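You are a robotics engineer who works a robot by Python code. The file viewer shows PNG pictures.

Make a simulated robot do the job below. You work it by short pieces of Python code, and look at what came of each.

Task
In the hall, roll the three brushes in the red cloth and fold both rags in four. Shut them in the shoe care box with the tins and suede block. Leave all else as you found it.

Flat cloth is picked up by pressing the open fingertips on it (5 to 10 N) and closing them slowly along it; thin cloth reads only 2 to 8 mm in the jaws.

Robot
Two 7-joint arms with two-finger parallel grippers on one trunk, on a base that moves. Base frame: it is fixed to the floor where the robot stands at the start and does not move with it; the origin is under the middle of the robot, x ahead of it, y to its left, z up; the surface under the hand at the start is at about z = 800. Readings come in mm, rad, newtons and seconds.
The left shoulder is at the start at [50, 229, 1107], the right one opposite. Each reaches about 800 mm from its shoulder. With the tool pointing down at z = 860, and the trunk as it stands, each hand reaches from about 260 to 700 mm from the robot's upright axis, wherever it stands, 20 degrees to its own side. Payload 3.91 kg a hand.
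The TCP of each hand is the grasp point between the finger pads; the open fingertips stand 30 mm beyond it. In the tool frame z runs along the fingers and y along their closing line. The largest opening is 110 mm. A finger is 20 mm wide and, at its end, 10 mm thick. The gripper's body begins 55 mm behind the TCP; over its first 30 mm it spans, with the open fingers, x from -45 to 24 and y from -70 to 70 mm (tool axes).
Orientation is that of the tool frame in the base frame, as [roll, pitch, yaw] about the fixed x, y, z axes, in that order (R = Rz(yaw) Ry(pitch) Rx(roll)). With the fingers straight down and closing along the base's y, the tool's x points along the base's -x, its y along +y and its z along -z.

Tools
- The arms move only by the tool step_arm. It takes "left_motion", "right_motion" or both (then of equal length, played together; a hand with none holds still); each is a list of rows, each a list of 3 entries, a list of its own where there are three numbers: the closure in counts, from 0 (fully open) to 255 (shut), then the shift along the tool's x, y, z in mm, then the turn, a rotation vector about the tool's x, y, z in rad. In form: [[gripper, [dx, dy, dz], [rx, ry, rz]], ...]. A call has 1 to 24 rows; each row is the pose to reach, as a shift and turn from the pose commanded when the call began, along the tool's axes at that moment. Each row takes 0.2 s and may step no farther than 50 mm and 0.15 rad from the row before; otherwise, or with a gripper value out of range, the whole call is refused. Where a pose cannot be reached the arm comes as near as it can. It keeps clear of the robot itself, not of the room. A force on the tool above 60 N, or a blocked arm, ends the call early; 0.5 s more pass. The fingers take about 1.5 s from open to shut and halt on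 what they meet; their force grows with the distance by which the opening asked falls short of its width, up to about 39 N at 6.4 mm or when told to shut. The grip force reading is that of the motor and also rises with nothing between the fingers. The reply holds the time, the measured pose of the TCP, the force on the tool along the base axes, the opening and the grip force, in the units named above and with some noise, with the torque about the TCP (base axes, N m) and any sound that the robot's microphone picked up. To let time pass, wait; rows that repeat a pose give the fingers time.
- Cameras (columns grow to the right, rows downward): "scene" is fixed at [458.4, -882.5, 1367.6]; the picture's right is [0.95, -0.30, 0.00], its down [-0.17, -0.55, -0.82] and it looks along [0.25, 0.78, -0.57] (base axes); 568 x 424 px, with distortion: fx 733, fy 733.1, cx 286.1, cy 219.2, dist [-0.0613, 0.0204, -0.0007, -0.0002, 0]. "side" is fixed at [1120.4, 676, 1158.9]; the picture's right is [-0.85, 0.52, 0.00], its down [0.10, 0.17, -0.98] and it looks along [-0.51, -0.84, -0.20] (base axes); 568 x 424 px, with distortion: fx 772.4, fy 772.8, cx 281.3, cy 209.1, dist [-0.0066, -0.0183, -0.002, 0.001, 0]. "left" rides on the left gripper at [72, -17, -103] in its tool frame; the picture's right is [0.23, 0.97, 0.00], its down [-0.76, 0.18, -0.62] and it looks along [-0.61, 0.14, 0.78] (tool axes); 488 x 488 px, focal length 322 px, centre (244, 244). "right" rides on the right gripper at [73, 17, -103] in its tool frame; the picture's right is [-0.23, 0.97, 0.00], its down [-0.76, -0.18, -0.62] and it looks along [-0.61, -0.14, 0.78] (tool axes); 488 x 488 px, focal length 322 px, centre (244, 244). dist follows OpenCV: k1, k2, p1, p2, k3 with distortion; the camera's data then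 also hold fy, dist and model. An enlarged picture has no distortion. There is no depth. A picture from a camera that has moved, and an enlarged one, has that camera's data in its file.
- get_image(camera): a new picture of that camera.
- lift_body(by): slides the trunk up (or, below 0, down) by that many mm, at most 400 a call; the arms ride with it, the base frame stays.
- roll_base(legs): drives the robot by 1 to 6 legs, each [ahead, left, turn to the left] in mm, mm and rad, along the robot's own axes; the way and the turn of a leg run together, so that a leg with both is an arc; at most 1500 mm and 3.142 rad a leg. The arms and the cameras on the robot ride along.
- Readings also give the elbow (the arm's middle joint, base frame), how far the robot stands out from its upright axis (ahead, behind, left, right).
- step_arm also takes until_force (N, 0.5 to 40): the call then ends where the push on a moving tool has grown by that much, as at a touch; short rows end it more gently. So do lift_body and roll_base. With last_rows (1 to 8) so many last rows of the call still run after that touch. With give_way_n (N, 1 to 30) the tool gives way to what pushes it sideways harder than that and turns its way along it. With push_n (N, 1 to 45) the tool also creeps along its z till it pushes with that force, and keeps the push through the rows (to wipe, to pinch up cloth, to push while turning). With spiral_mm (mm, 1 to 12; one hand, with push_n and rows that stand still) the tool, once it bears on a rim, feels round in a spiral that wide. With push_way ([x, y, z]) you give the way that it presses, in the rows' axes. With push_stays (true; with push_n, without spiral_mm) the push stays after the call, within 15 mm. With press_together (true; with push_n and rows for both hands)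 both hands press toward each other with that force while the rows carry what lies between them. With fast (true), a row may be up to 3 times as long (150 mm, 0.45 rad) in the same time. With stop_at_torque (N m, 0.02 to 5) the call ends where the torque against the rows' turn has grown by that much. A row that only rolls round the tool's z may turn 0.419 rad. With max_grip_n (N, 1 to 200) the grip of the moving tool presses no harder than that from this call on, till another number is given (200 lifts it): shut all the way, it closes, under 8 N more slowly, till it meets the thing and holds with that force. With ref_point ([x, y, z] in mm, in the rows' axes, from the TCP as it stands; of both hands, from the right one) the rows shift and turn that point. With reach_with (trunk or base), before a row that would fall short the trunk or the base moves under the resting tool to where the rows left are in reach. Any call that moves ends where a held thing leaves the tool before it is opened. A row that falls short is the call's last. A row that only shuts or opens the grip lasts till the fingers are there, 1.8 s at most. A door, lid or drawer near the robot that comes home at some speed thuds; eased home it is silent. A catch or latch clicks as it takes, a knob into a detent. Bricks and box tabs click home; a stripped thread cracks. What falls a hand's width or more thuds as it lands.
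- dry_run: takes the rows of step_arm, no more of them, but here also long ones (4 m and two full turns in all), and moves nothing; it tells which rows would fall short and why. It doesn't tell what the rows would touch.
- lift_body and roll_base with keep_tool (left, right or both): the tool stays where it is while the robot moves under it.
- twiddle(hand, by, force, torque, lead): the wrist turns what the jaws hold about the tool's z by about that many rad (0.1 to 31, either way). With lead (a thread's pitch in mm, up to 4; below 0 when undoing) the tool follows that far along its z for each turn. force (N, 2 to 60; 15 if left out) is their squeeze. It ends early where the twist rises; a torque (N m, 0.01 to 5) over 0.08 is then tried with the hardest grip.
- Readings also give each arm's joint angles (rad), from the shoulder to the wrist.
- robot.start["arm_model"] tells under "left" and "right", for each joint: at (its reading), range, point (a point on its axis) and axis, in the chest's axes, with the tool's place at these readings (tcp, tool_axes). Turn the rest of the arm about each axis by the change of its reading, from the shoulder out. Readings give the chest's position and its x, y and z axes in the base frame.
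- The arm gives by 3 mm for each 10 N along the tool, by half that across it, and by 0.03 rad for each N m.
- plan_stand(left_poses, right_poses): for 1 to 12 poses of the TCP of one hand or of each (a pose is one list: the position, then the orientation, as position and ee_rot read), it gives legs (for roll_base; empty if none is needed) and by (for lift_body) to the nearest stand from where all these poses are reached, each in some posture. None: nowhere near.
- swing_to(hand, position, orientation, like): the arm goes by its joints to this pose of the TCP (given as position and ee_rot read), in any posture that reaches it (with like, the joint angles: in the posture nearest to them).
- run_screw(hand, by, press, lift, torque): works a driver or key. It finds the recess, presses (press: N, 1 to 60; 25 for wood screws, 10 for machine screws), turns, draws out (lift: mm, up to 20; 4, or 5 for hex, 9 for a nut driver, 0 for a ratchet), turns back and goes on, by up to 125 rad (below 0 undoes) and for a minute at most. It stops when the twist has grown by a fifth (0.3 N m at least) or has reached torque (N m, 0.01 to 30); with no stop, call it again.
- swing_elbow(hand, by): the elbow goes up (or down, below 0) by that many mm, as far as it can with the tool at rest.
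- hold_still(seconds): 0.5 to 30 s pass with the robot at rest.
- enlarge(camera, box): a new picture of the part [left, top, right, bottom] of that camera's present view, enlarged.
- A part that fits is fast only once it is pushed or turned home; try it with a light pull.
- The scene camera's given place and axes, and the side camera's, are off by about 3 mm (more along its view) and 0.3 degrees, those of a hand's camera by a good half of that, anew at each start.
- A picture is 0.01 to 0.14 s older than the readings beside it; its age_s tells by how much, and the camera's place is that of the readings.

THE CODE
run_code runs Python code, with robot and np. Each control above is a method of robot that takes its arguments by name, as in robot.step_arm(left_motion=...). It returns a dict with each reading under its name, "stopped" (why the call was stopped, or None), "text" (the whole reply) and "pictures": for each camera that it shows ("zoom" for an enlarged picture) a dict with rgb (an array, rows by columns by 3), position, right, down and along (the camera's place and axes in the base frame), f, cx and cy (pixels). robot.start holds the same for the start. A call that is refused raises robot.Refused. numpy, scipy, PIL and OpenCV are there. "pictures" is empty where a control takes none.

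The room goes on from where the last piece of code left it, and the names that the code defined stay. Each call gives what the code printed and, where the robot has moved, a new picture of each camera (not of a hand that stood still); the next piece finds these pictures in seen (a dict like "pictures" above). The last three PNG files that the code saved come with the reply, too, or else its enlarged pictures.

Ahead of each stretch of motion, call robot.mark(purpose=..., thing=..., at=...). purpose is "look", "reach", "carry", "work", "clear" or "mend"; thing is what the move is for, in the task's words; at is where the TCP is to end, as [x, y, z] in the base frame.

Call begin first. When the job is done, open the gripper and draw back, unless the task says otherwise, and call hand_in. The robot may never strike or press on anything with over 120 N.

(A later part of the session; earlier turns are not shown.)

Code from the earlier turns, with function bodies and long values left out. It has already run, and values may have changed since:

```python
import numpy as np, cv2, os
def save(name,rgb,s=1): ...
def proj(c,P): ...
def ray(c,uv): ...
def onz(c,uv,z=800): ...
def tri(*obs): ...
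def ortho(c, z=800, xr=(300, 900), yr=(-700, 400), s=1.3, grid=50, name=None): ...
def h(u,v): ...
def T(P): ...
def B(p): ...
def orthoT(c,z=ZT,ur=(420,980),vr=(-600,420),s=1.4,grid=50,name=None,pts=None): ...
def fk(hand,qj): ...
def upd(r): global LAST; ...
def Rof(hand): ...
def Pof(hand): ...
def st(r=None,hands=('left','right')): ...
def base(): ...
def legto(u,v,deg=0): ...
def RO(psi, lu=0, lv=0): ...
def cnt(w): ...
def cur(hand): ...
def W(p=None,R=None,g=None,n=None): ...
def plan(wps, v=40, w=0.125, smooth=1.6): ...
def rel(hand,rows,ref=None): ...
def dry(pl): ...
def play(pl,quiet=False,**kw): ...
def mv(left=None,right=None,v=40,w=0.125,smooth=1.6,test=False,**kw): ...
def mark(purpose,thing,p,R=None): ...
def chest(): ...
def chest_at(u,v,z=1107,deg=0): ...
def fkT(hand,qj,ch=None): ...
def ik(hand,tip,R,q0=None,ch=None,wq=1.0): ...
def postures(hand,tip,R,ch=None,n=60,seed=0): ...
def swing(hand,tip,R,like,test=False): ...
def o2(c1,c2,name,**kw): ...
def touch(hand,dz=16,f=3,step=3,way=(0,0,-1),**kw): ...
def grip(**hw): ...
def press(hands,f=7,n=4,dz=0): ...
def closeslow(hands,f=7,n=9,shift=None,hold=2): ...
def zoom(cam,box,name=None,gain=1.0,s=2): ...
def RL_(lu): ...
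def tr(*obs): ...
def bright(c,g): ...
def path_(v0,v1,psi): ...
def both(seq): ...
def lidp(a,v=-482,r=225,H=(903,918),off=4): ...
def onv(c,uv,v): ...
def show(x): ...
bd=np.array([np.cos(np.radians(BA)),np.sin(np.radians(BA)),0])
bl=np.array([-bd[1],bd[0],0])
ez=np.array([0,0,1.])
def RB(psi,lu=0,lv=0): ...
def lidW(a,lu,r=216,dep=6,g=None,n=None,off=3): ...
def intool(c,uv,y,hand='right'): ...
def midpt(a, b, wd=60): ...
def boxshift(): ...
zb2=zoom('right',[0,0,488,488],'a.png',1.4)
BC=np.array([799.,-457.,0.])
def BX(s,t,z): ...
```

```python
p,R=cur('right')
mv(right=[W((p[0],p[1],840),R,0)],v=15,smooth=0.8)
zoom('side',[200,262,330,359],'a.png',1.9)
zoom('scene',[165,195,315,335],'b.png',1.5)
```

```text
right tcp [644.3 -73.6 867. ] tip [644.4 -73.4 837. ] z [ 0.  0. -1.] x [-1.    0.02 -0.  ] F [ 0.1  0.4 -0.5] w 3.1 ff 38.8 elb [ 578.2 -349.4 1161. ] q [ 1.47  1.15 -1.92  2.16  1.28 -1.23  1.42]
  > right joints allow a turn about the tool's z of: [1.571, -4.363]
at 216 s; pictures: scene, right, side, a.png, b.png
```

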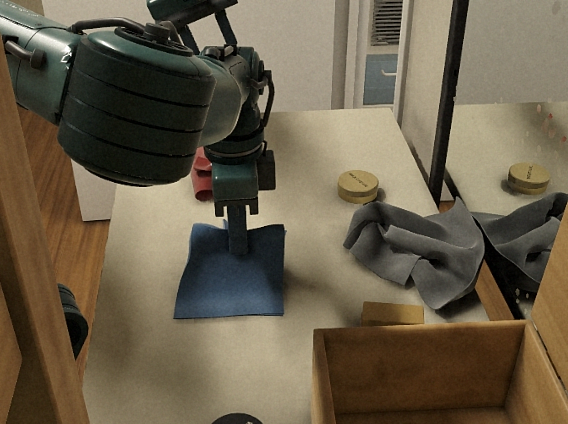

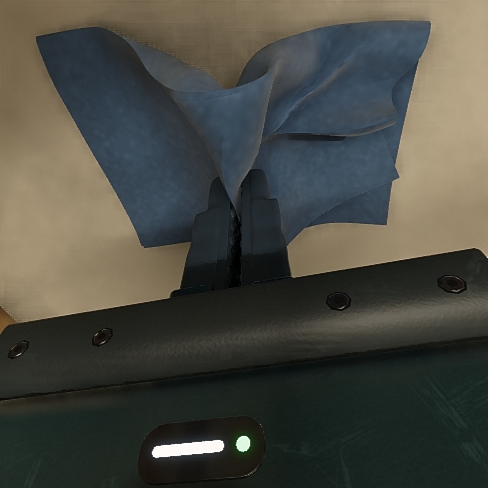

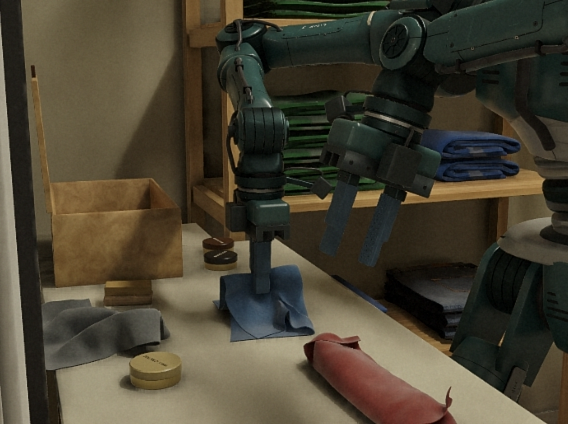

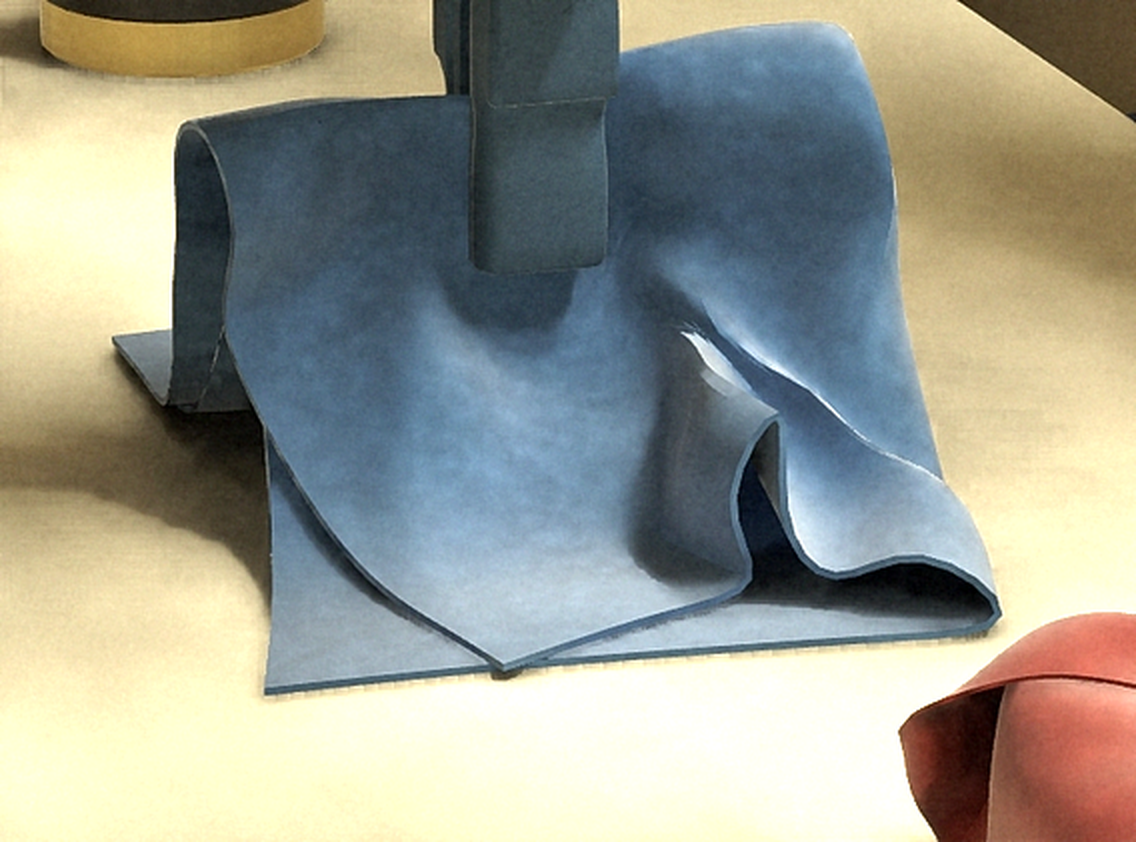

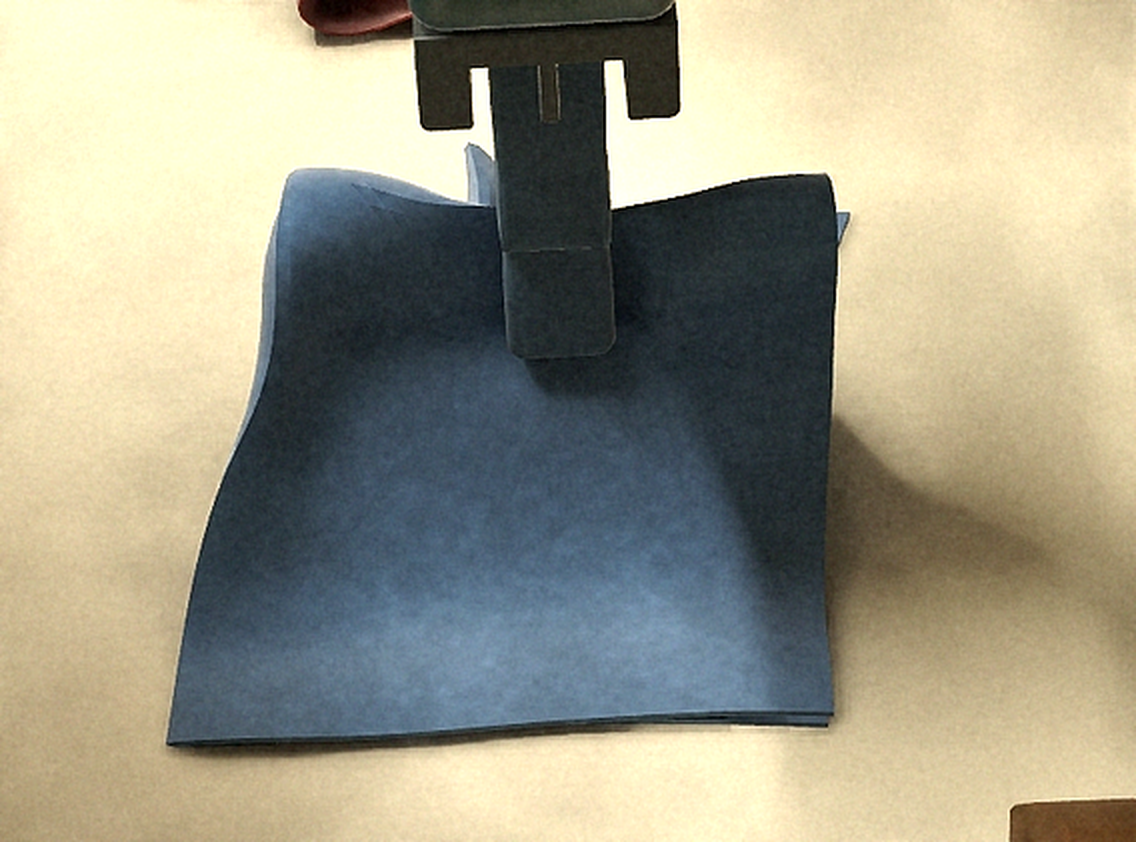

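```python
p,R=cur('right')
mv(right=[W((p[0]+2,p[1]-4,890),R,0),W((p[0]+12,p[1]-20,935),R,0)],v=20,smooth=1.0)
zoom('side',[185,215,345,335],'a.png',1.9)
zoom('scene',[165,165,315,305],'b.png',1.5)
```

```text
right tcp [656.6 -93.9 965.2] tip [656.7 -94.  935.2] z [ 0. -0. -1.] x [-1.    0.02 -0.  ] F [ 0.3  0.4 -0.1] w 3.1 ff 39.6 elb [ 553.  -374.2 1187.1] q [ 1.65  1.27 -1.76  2.22  1.52 -1.47  1.3 ]
  > right joints allow a turn about the tool's z of: [1.571, -4.189]
at 220 s; pictures: scene, right, side, a.png, b.png
```

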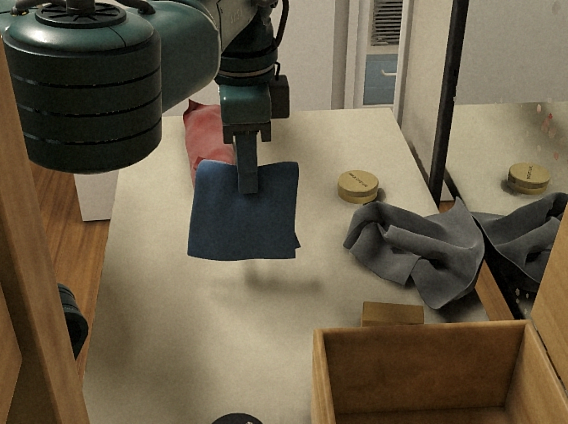

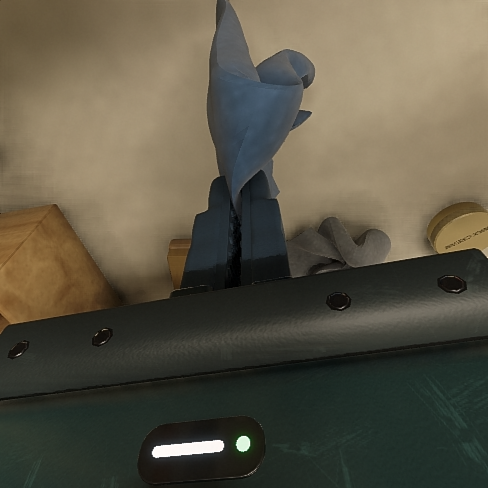

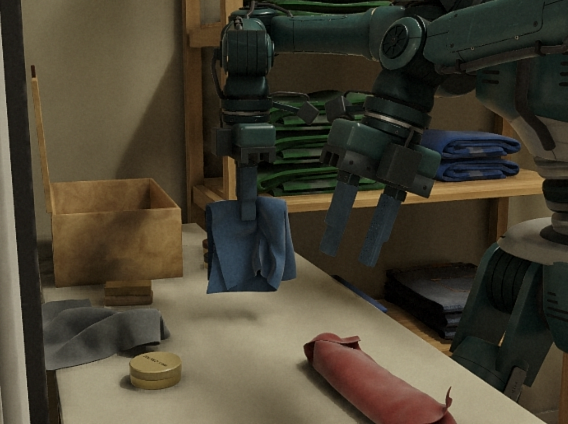

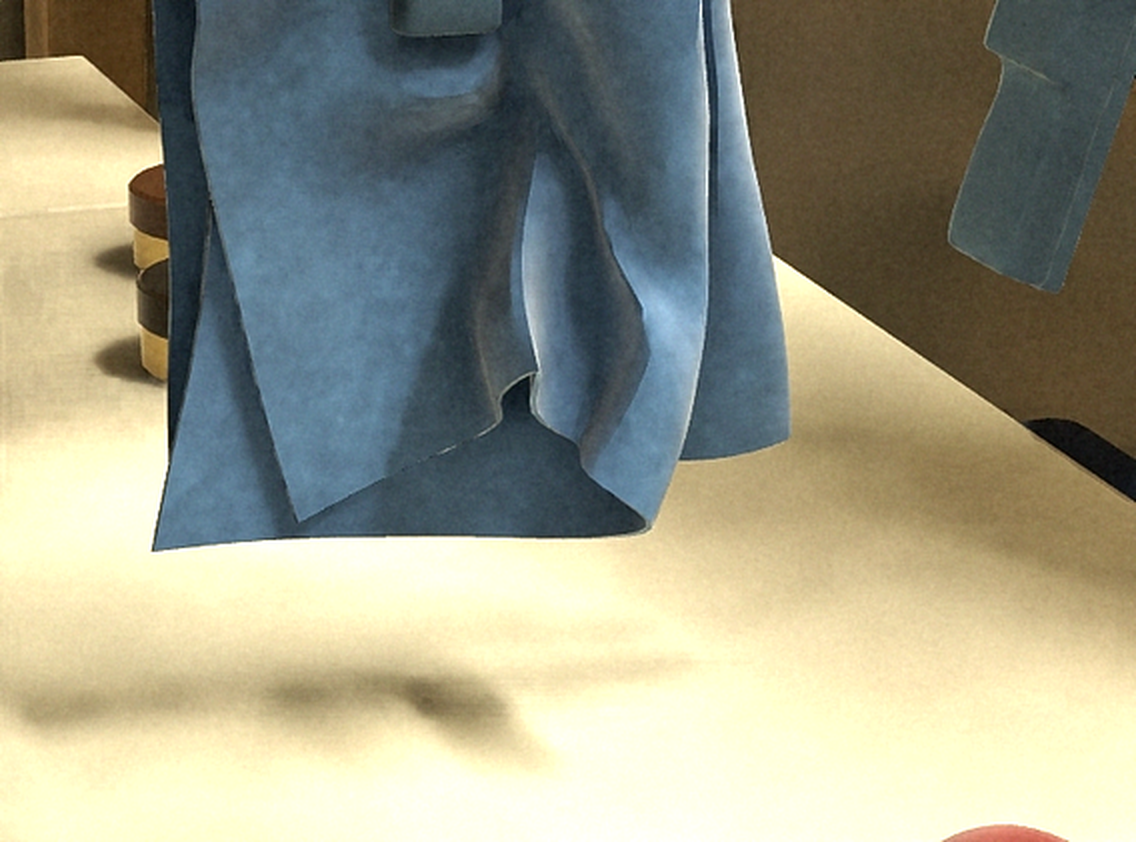

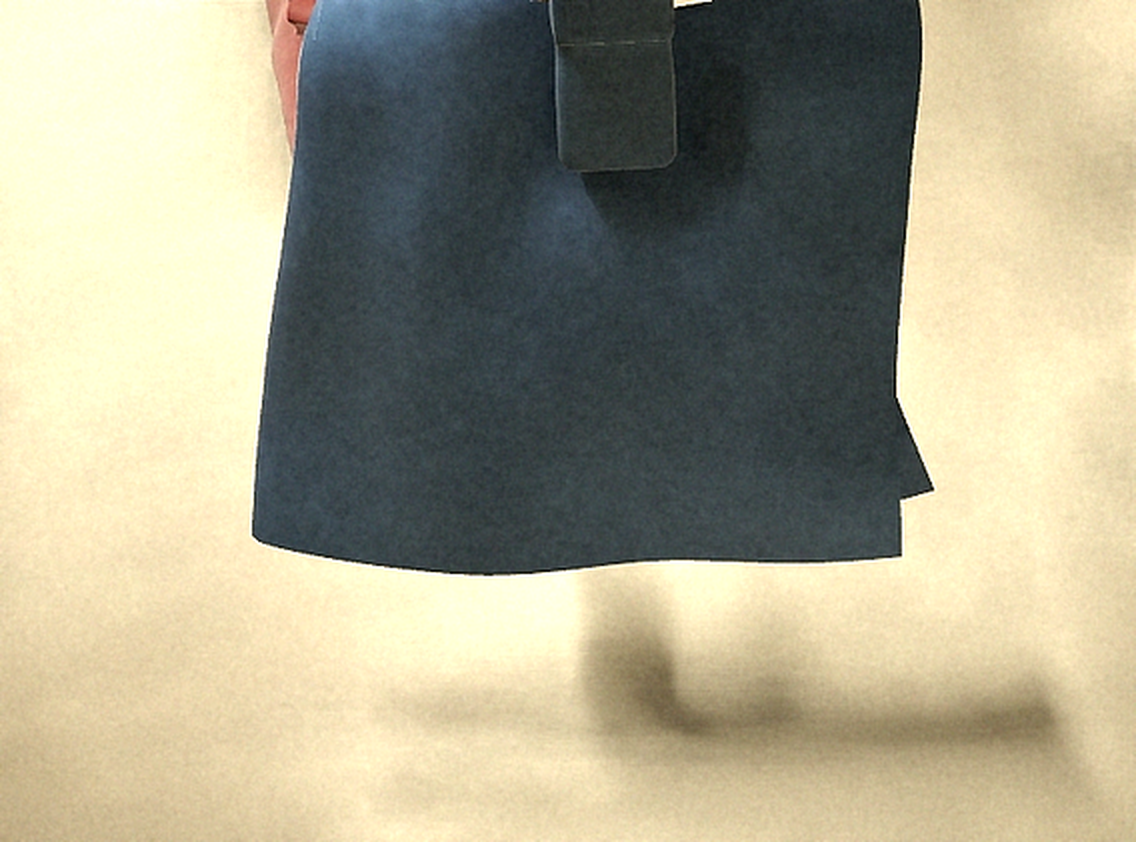

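```python
sb=-15
ws=[W((700,-185,1020),RO(178.5,3),0),W(BX(sb,135,1042),RB(180),0),W(BX(sb,120,1000),RB(180),0),W(BX(sb,120,925),RB(180,0,3),0)]
ws2=[W(BX(sb,116,900),RB(180,0,6),0),W(BX(sb,96,871),RB(180,0,13),0),W(BX(sb,64,845),RB(180,0,20),0),W(BX(sb,32,830),RB(180,0,26),0)]
r=mv(right=ws+ws2+[W(BX(sb,-10,835),RB(180,0,18),0),W(BX(sb,-10,950),RB(180,0,0),0)],v=35,test=True)
if 'every row' in r['text']:
    mark('carry','blue rag',BX(sb,32,830),RB(180,0,26))
    mv(right=ws,v=26)
    zoom('scene',[290,250,568,424],'b.png',1.4)
```

```text
23 rows; dry: every row is in reach
right tcp [ 789.7 -338.3  954.1] tip [ 789.8 -336.7  924.1] z [ 0.    0.05 -1.  ] x [-1.    0.05 -0.  ] F [-0.1 -0.1 -0.4] w 3.1 ff 39.2 elb [ 497.4 -411.6 1182.1] q [ 1.55  1.49 -1.68  1.43  1.64 -1.43  0.32]
  > right joints allow a turn about the tool's z of: [2.618, -3.316]
at 225 s; pictures: scene, right, side, b.png
```

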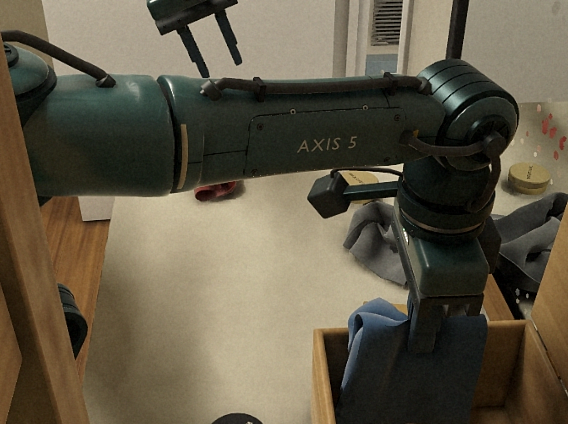

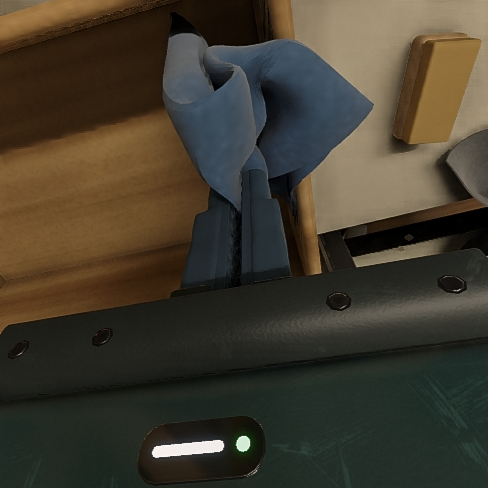

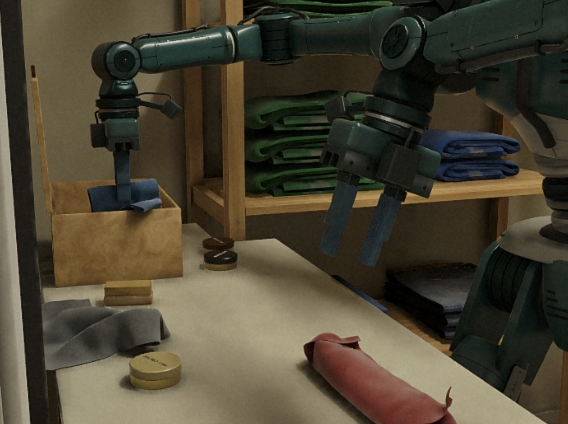

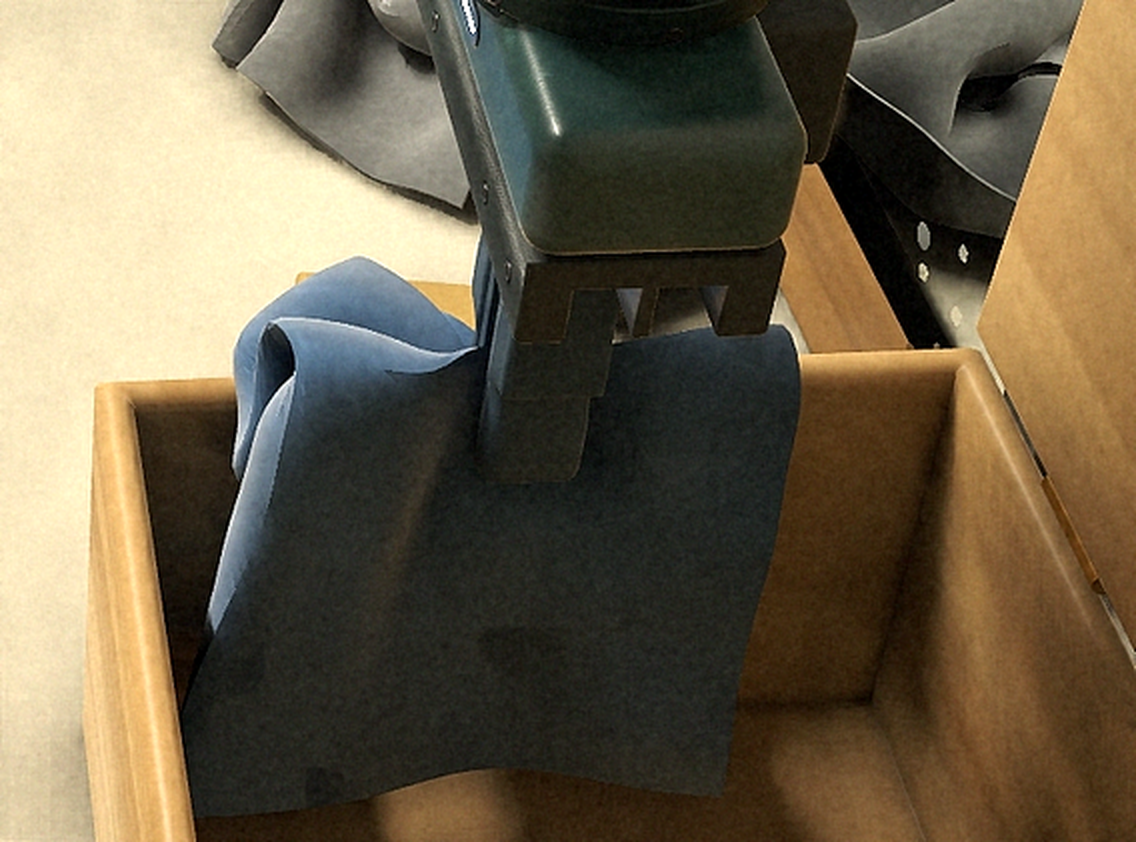

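```python
mark('mend','blue rag',BX(-10,70,990))
mv(right=[W(BX(-12,100,975),RB(180),0),W(BX(-10,68,1000),RB(180),0)],v=22)
zoom('side',[70,100,210,205],'a.png',1.8)
zoom('right',[100,0,400,300],'b.png',1.6)
```

```text
right tcp [ 792.6 -389.1 1030.7] tip [ 792.6 -389.1 1000.7] z [-0. -0. -1.] x [-1.    0.05  0.  ] F [ 0.1  0.5 -0.2] w 3.1 ff 38.2 elb [ 494.8 -413.  1188.9] q [ 1.66  1.5  -1.55  1.31  1.55 -1.68  0.19]
  > right joints allow a turn about the tool's z of: [2.793, -3.142]
at 228 s; pictures: scene, right, side, a.png, b.png
```

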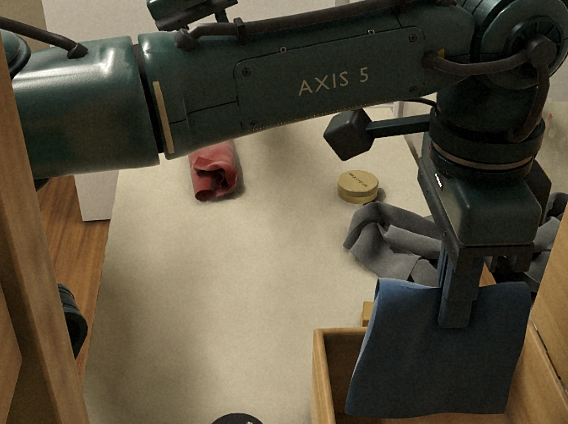

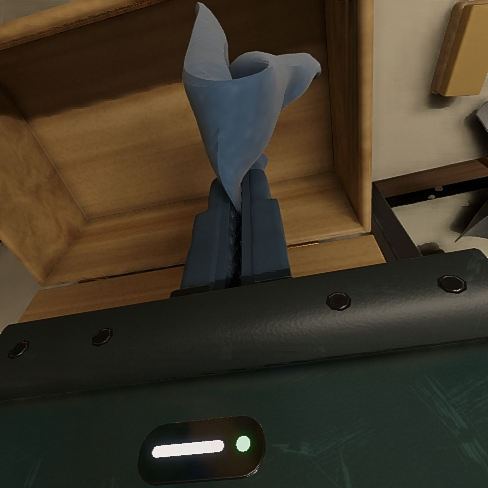

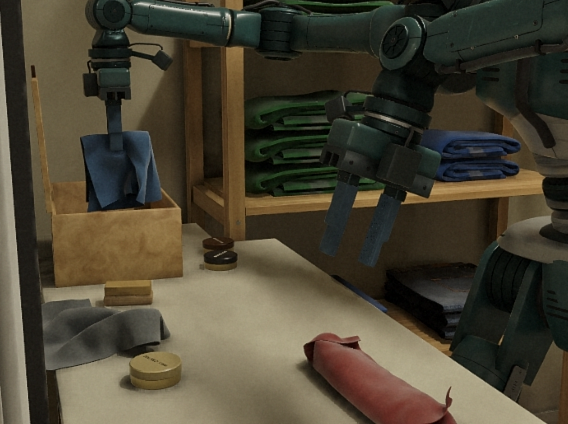

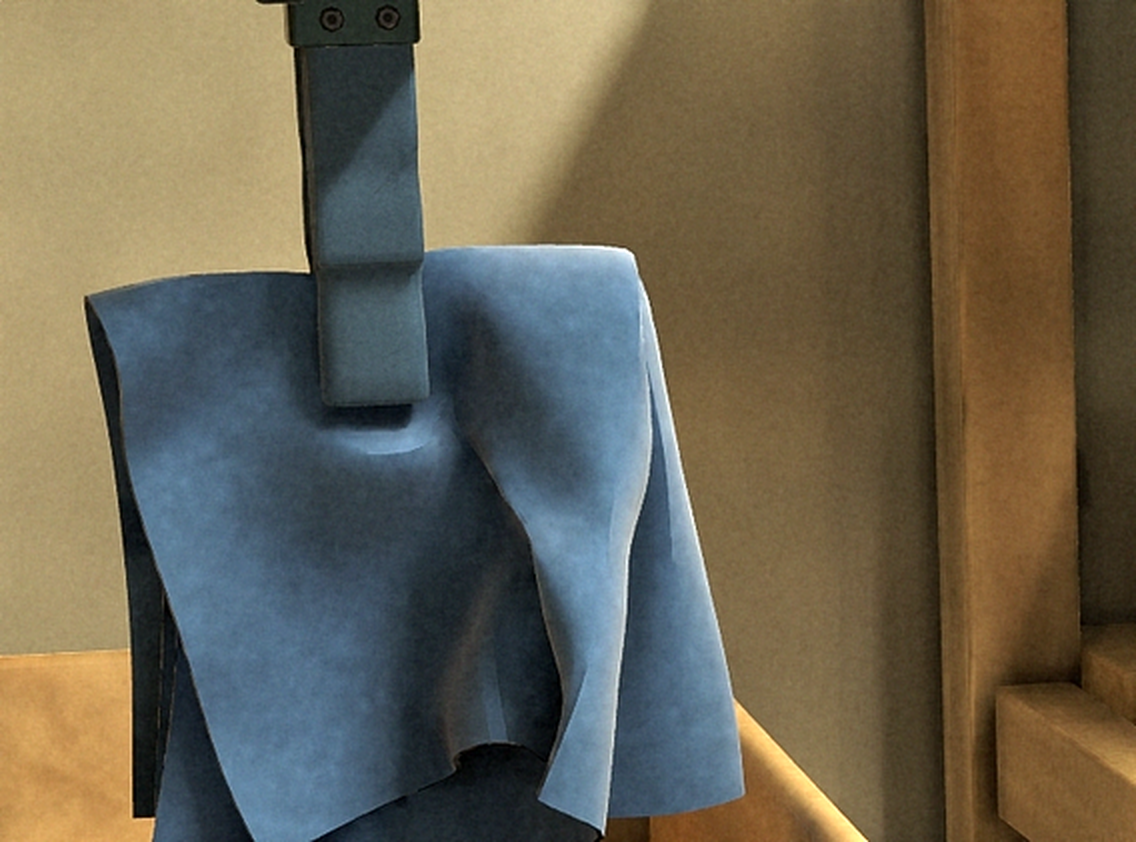

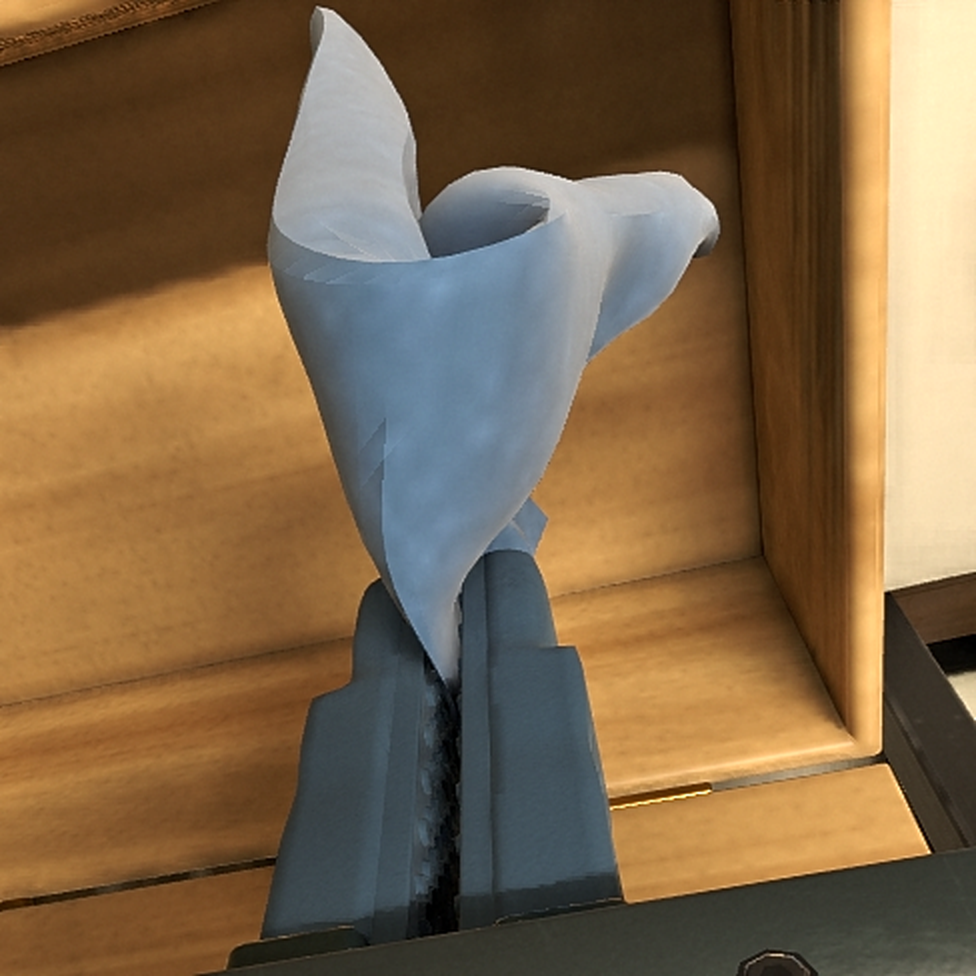

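```python
sb=-9
mark('carry','blue rag',BX(sb,24,830),RB(180,0,25))
mv(right=[W(BX(sb,88,960),RB(180),0),W(BX(sb,112,915),RB(180,0,3),0),W(BX(sb,108,898),RB(180,0,6),0),W(BX(sb,88,871),RB(180,0,13),0),W(BX(sb,56,845),RB(180,0,20),0),W(BX(sb,24,830),RB(180,0,25),0)],v=18,w=0.08,smooth=1.2)
zoom('right',[150,0,488,338],'b.png',2.0)
```

```text
right tcp [ 790.7 -444.3  856.9] tip [ 791.1 -431.6  829.7] z [ 0.02  0.42 -0.91] x [-1.    0.04  0.  ] F [0.1 0.5 0.7] w 3.1 ff 38.6 elb [ 551.8 -368.3 1129.1] q [ 1.11  1.22 -1.7   0.44  2.43 -1.43 -0.58]
  > right joints allow a turn about the tool's z of: [3.665, -2.443]
at 232 s; pictures: scene, right, side, b.png
```

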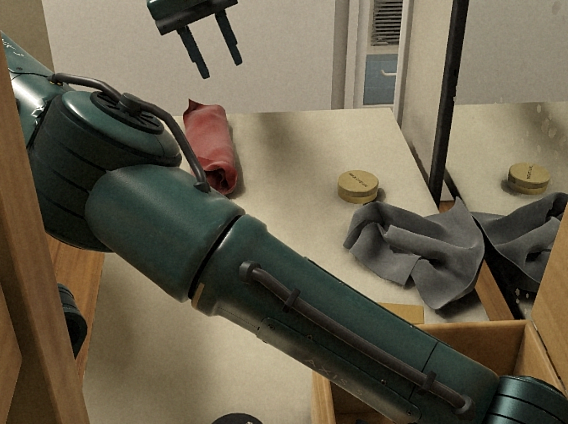

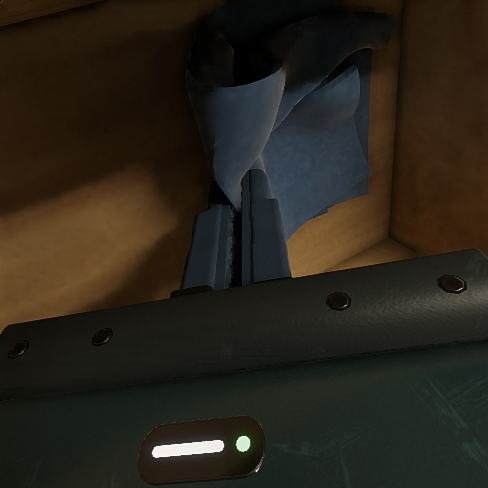

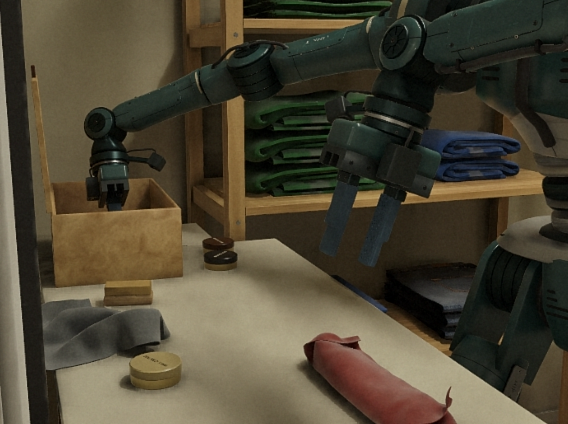

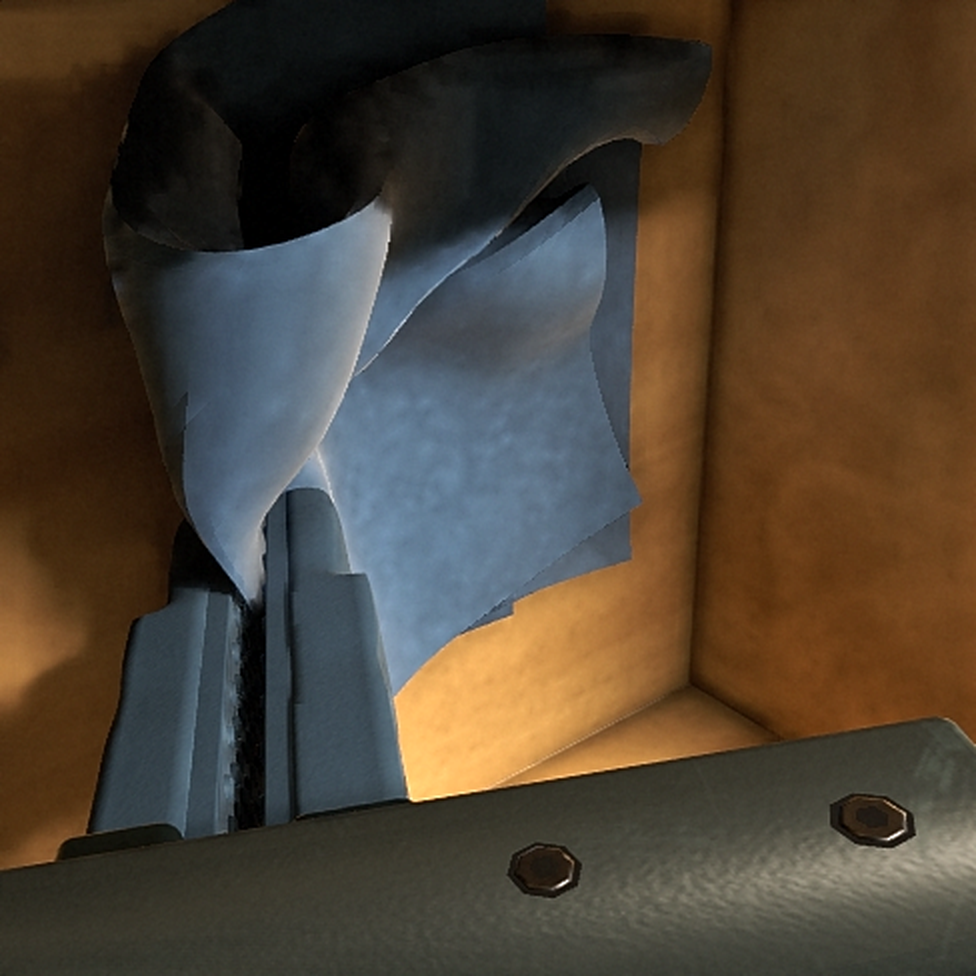

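```python
zb3=zoom('right',[150,0,488,338])
def inb(P): P=np.asarray(P)-BC; return np.array([P@bd,P@bl,P[2]]).round(1)
for nm,p,z in (('bottom half back corner',(512,612),811),('3rd layer corner',(630,560),813),('top corner',(641,501),816),('3rd edge front',(640,145),815),('bottom edge front',(547,5),812),('floor corner',(692,685),809),('floor edge',(718,130),809)):
    print(nm,inb(T(onz(zb3,h(*p),z))))
print(inb(cur('right')[0]))
```

```text
bottom half back corner [ 38.7  81.7 811. ]
3rd layer corner [ 38.3 112.4 813. ]
top corner [ 22.4 112.4 816. ]
3rd edge front [-44.8 111.6 815. ]
bottom edge front [-67.9  95.9 812. ]
floor corner [ 90.5 137.3 809. ]
floor edge [-41.  134.7 809. ]
[ -9.   25.  829.7]
at 232 s; pictures: 348_zoom.png
```

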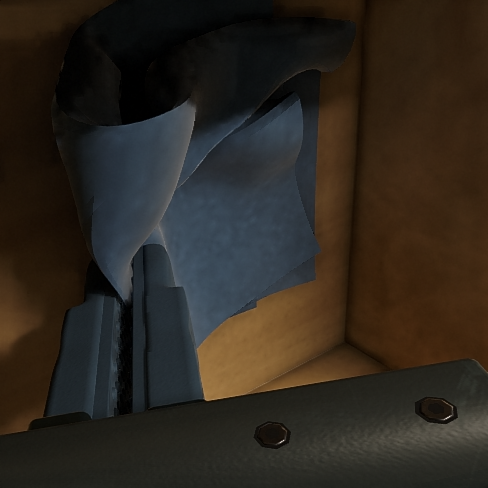

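```python
mv(right=[W(BX(sb,4,826),RB(180,0,20),0)],v=10,w=0.06,smooth=0.8)
zoom('right',[150,0,488,338],'a.png',2.0)
mark('clear','blue rag',BX(-10,0,960))
grip(right=34)
mv(right=[W(BX(sb,-22,828),RB(180,0,12),40),W(BX(sb,-26,860),RB(180,0,6),44),W(BX(-14,10,975),RB(180,0,0),44)],v=20,w=0.08,smooth=1.0)
zoom('right',[60,0,460,400],'b.png',1.8)
```

```text
right tcp [ 789.8 -463.2  854.3] tip [ 790.2 -453.   826.1] z [ 0.01  0.34 -0.94] x [-1.    0.05  0.  ] F [ 0.2  0.2 -0.1] w 3.1 ff 39.1 elb [ 551.7 -368.3 1130. ] q [ 1.13  1.23 -1.72  0.43  2.36 -1.39 -0.57]
  > right joints allow a turn about the tool's z of: [3.665, -2.443]
right tcp [ 789.6 -463.3  854.4] tip [ 790.  -453.   826.2] z [ 0.01  0.34 -0.94] x [-1.    0.05  0.  ] F [ 0.2  0.1 -0.1] w 34.3 ff 0.0 elb [ 551.7 -368.3 1131. ] q [ 1.13  1.23 -1.72  0.43  2.36 -1.39 -0.57]
  > right joints allow a turn about the tool's z of: [3.665, -2.443]
right tcp [ 785.  -445.6 1004.4] tip [ 785.1 -445.6  974.4] z [ 0.  0. -1.] x [-1.    0.04 -0.  ] F [0.1 0.1 0. ] w 44.2 ff 0.0 elb [ 485.7 -418.2 1187. ] q [ 1.62  1.53 -1.6   1.16  1.56 -1.59  0.01]
  > right joints allow a turn about the tool's z of: [2.967, -2.967]
at 237 s; pictures: scene, right, side, a.png, b.png
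```

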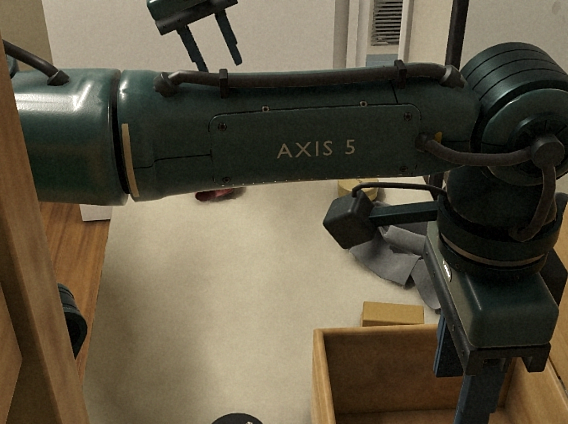

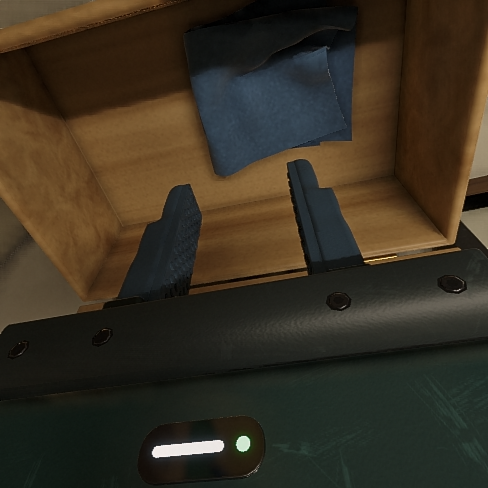

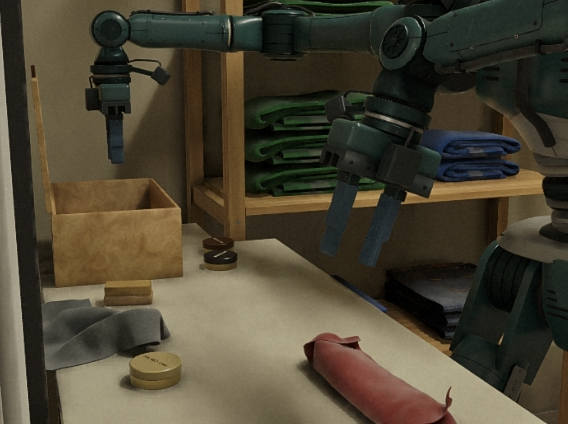

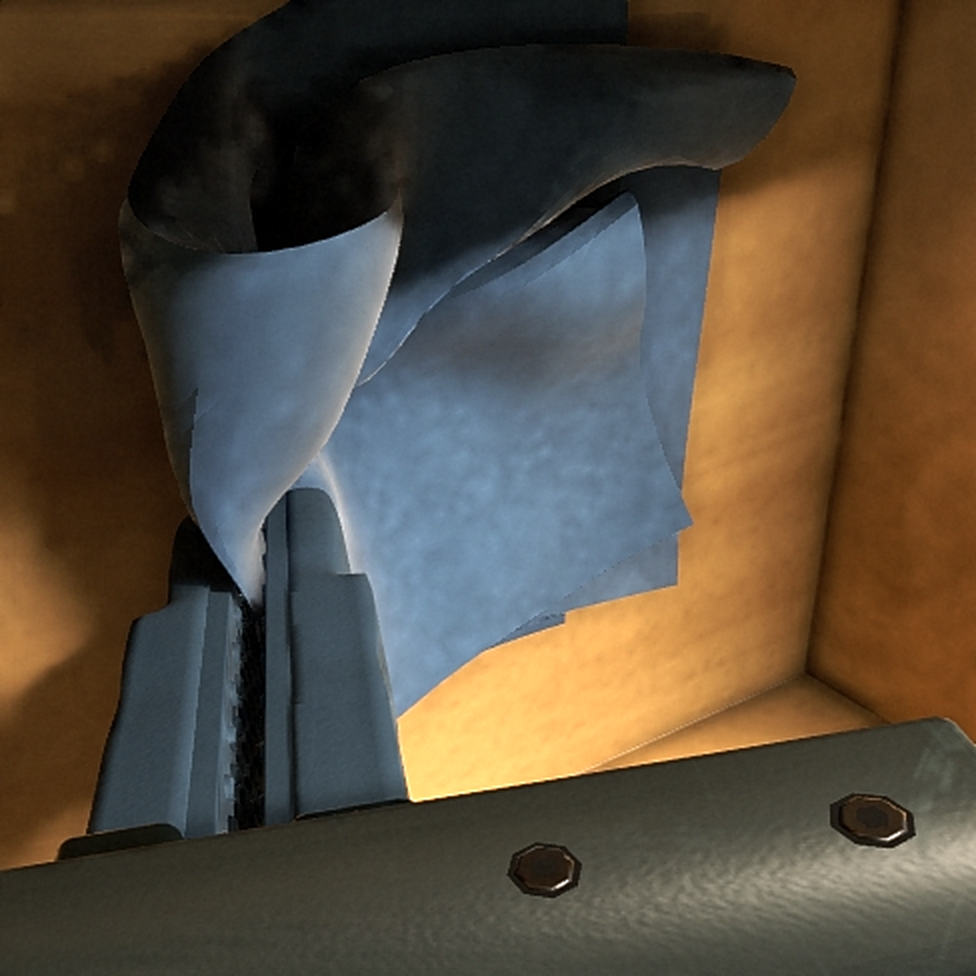

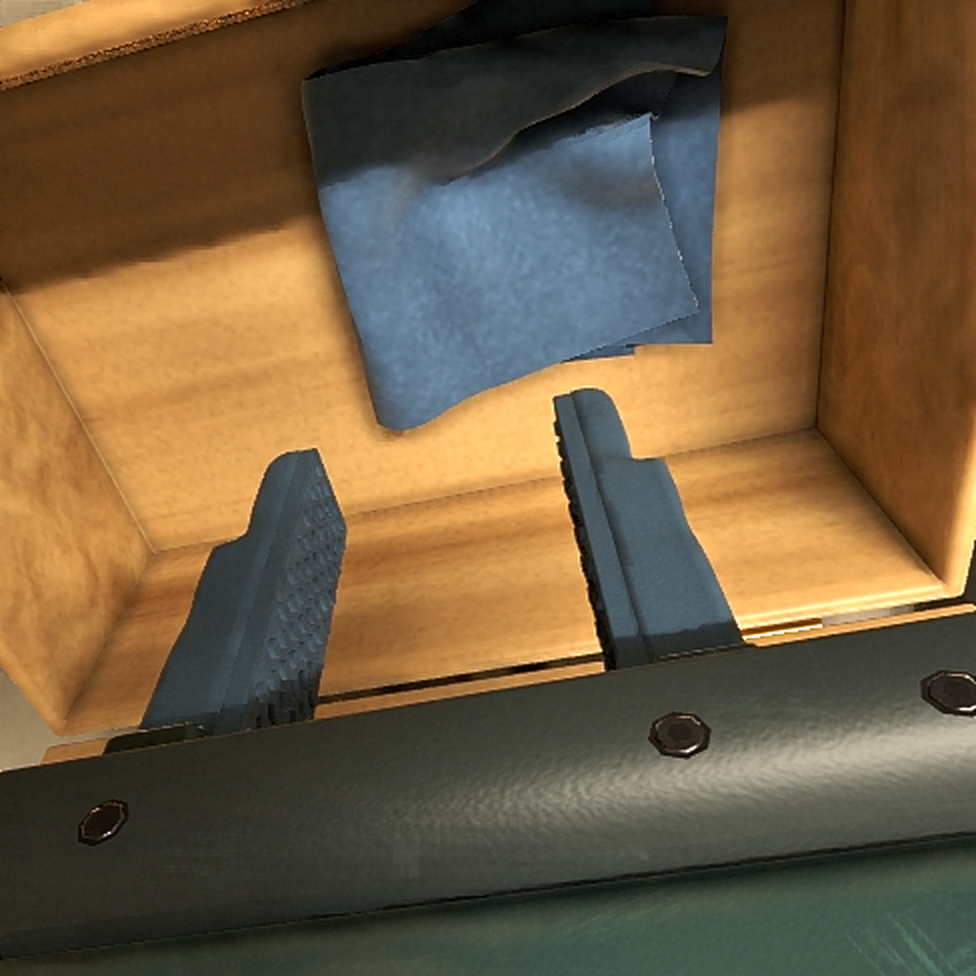

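```python
zb4=zoom('right',[150,0,390,240],'b.png',2.6)
orthoT(bright(seen['right'],2.2),812,(690,910),(-630,-290),3.2,20,'a.png')
```

```text
at 237 s; pictures: b.png, a.png
```

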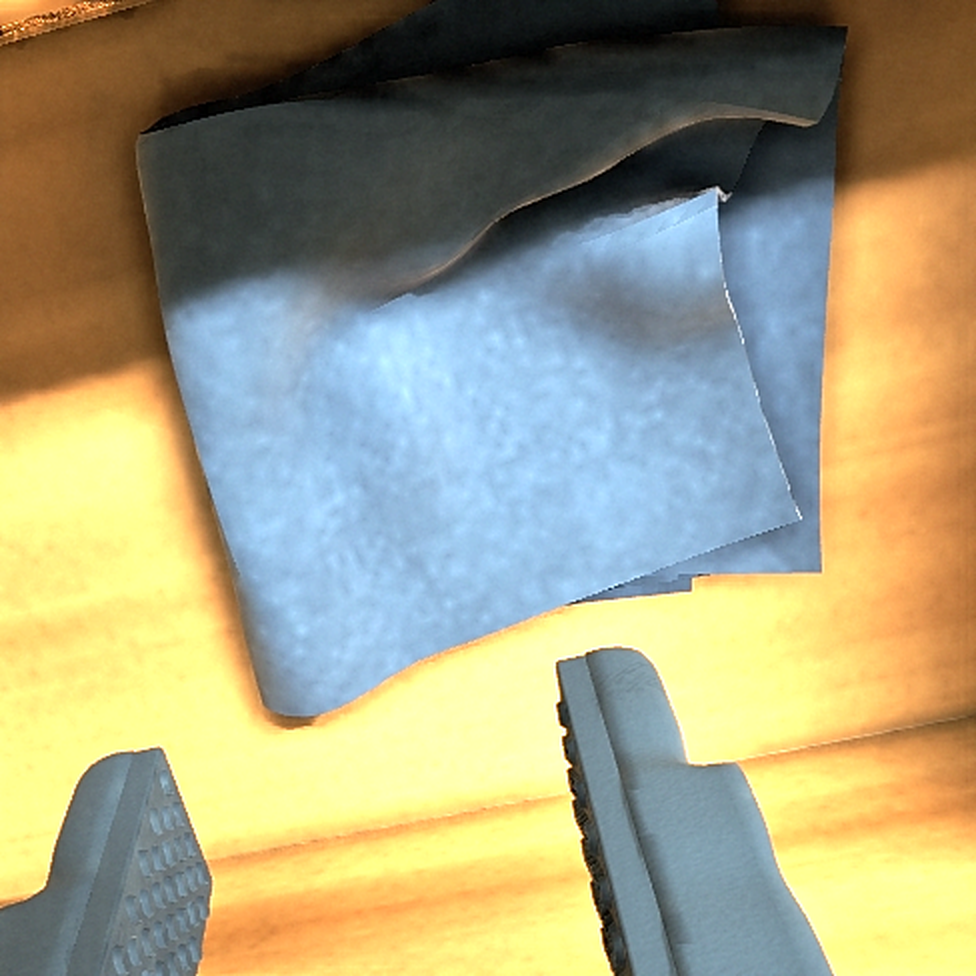

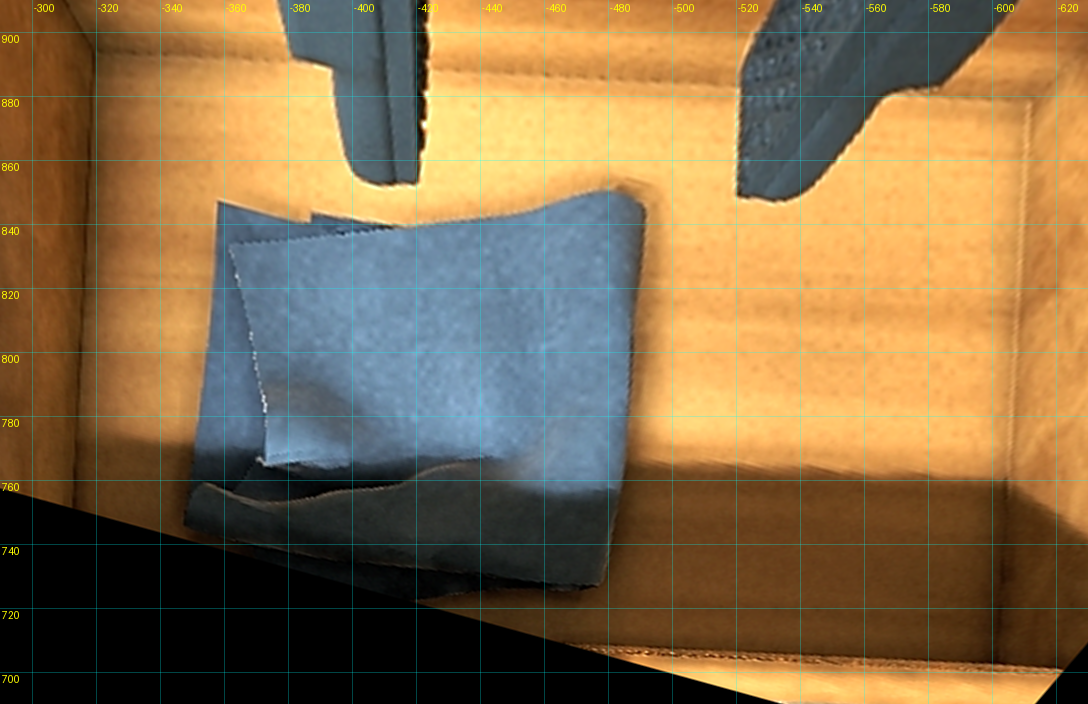

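```python
mark('reach','grey rag',(835,-90,985))
mv(right=[W((800,-330,1000),RO(179),60),W((835,-90,985),RO(180),100)],v=42)
zg=zoom('right',[44,0,444,400],'a.png',1.5)
zgs=zoom('side',[30,270,200,397],'b.png',1.8)
zgc=zoom('scene',[335,185,505,325],'c.png',1.5)
```

```text
right tcp [ 835.   -90.7 1014.5] tip [835.1 -90.7 984.5] z [ 0.  0. -1.] x [-1.  0. -0.] F [-0.2 -0.1  0.1] w 99.6 ff 0.0 elb [ 617.6 -298.  1203.1] q [ 1.67  0.95 -1.66  1.44  1.63 -1.57  0.83]
  > right joints allow a turn about the tool's z of: [2.094, -3.84]
at 240 s; pictures: scene, right, side, a.png, b.png, c.png
```

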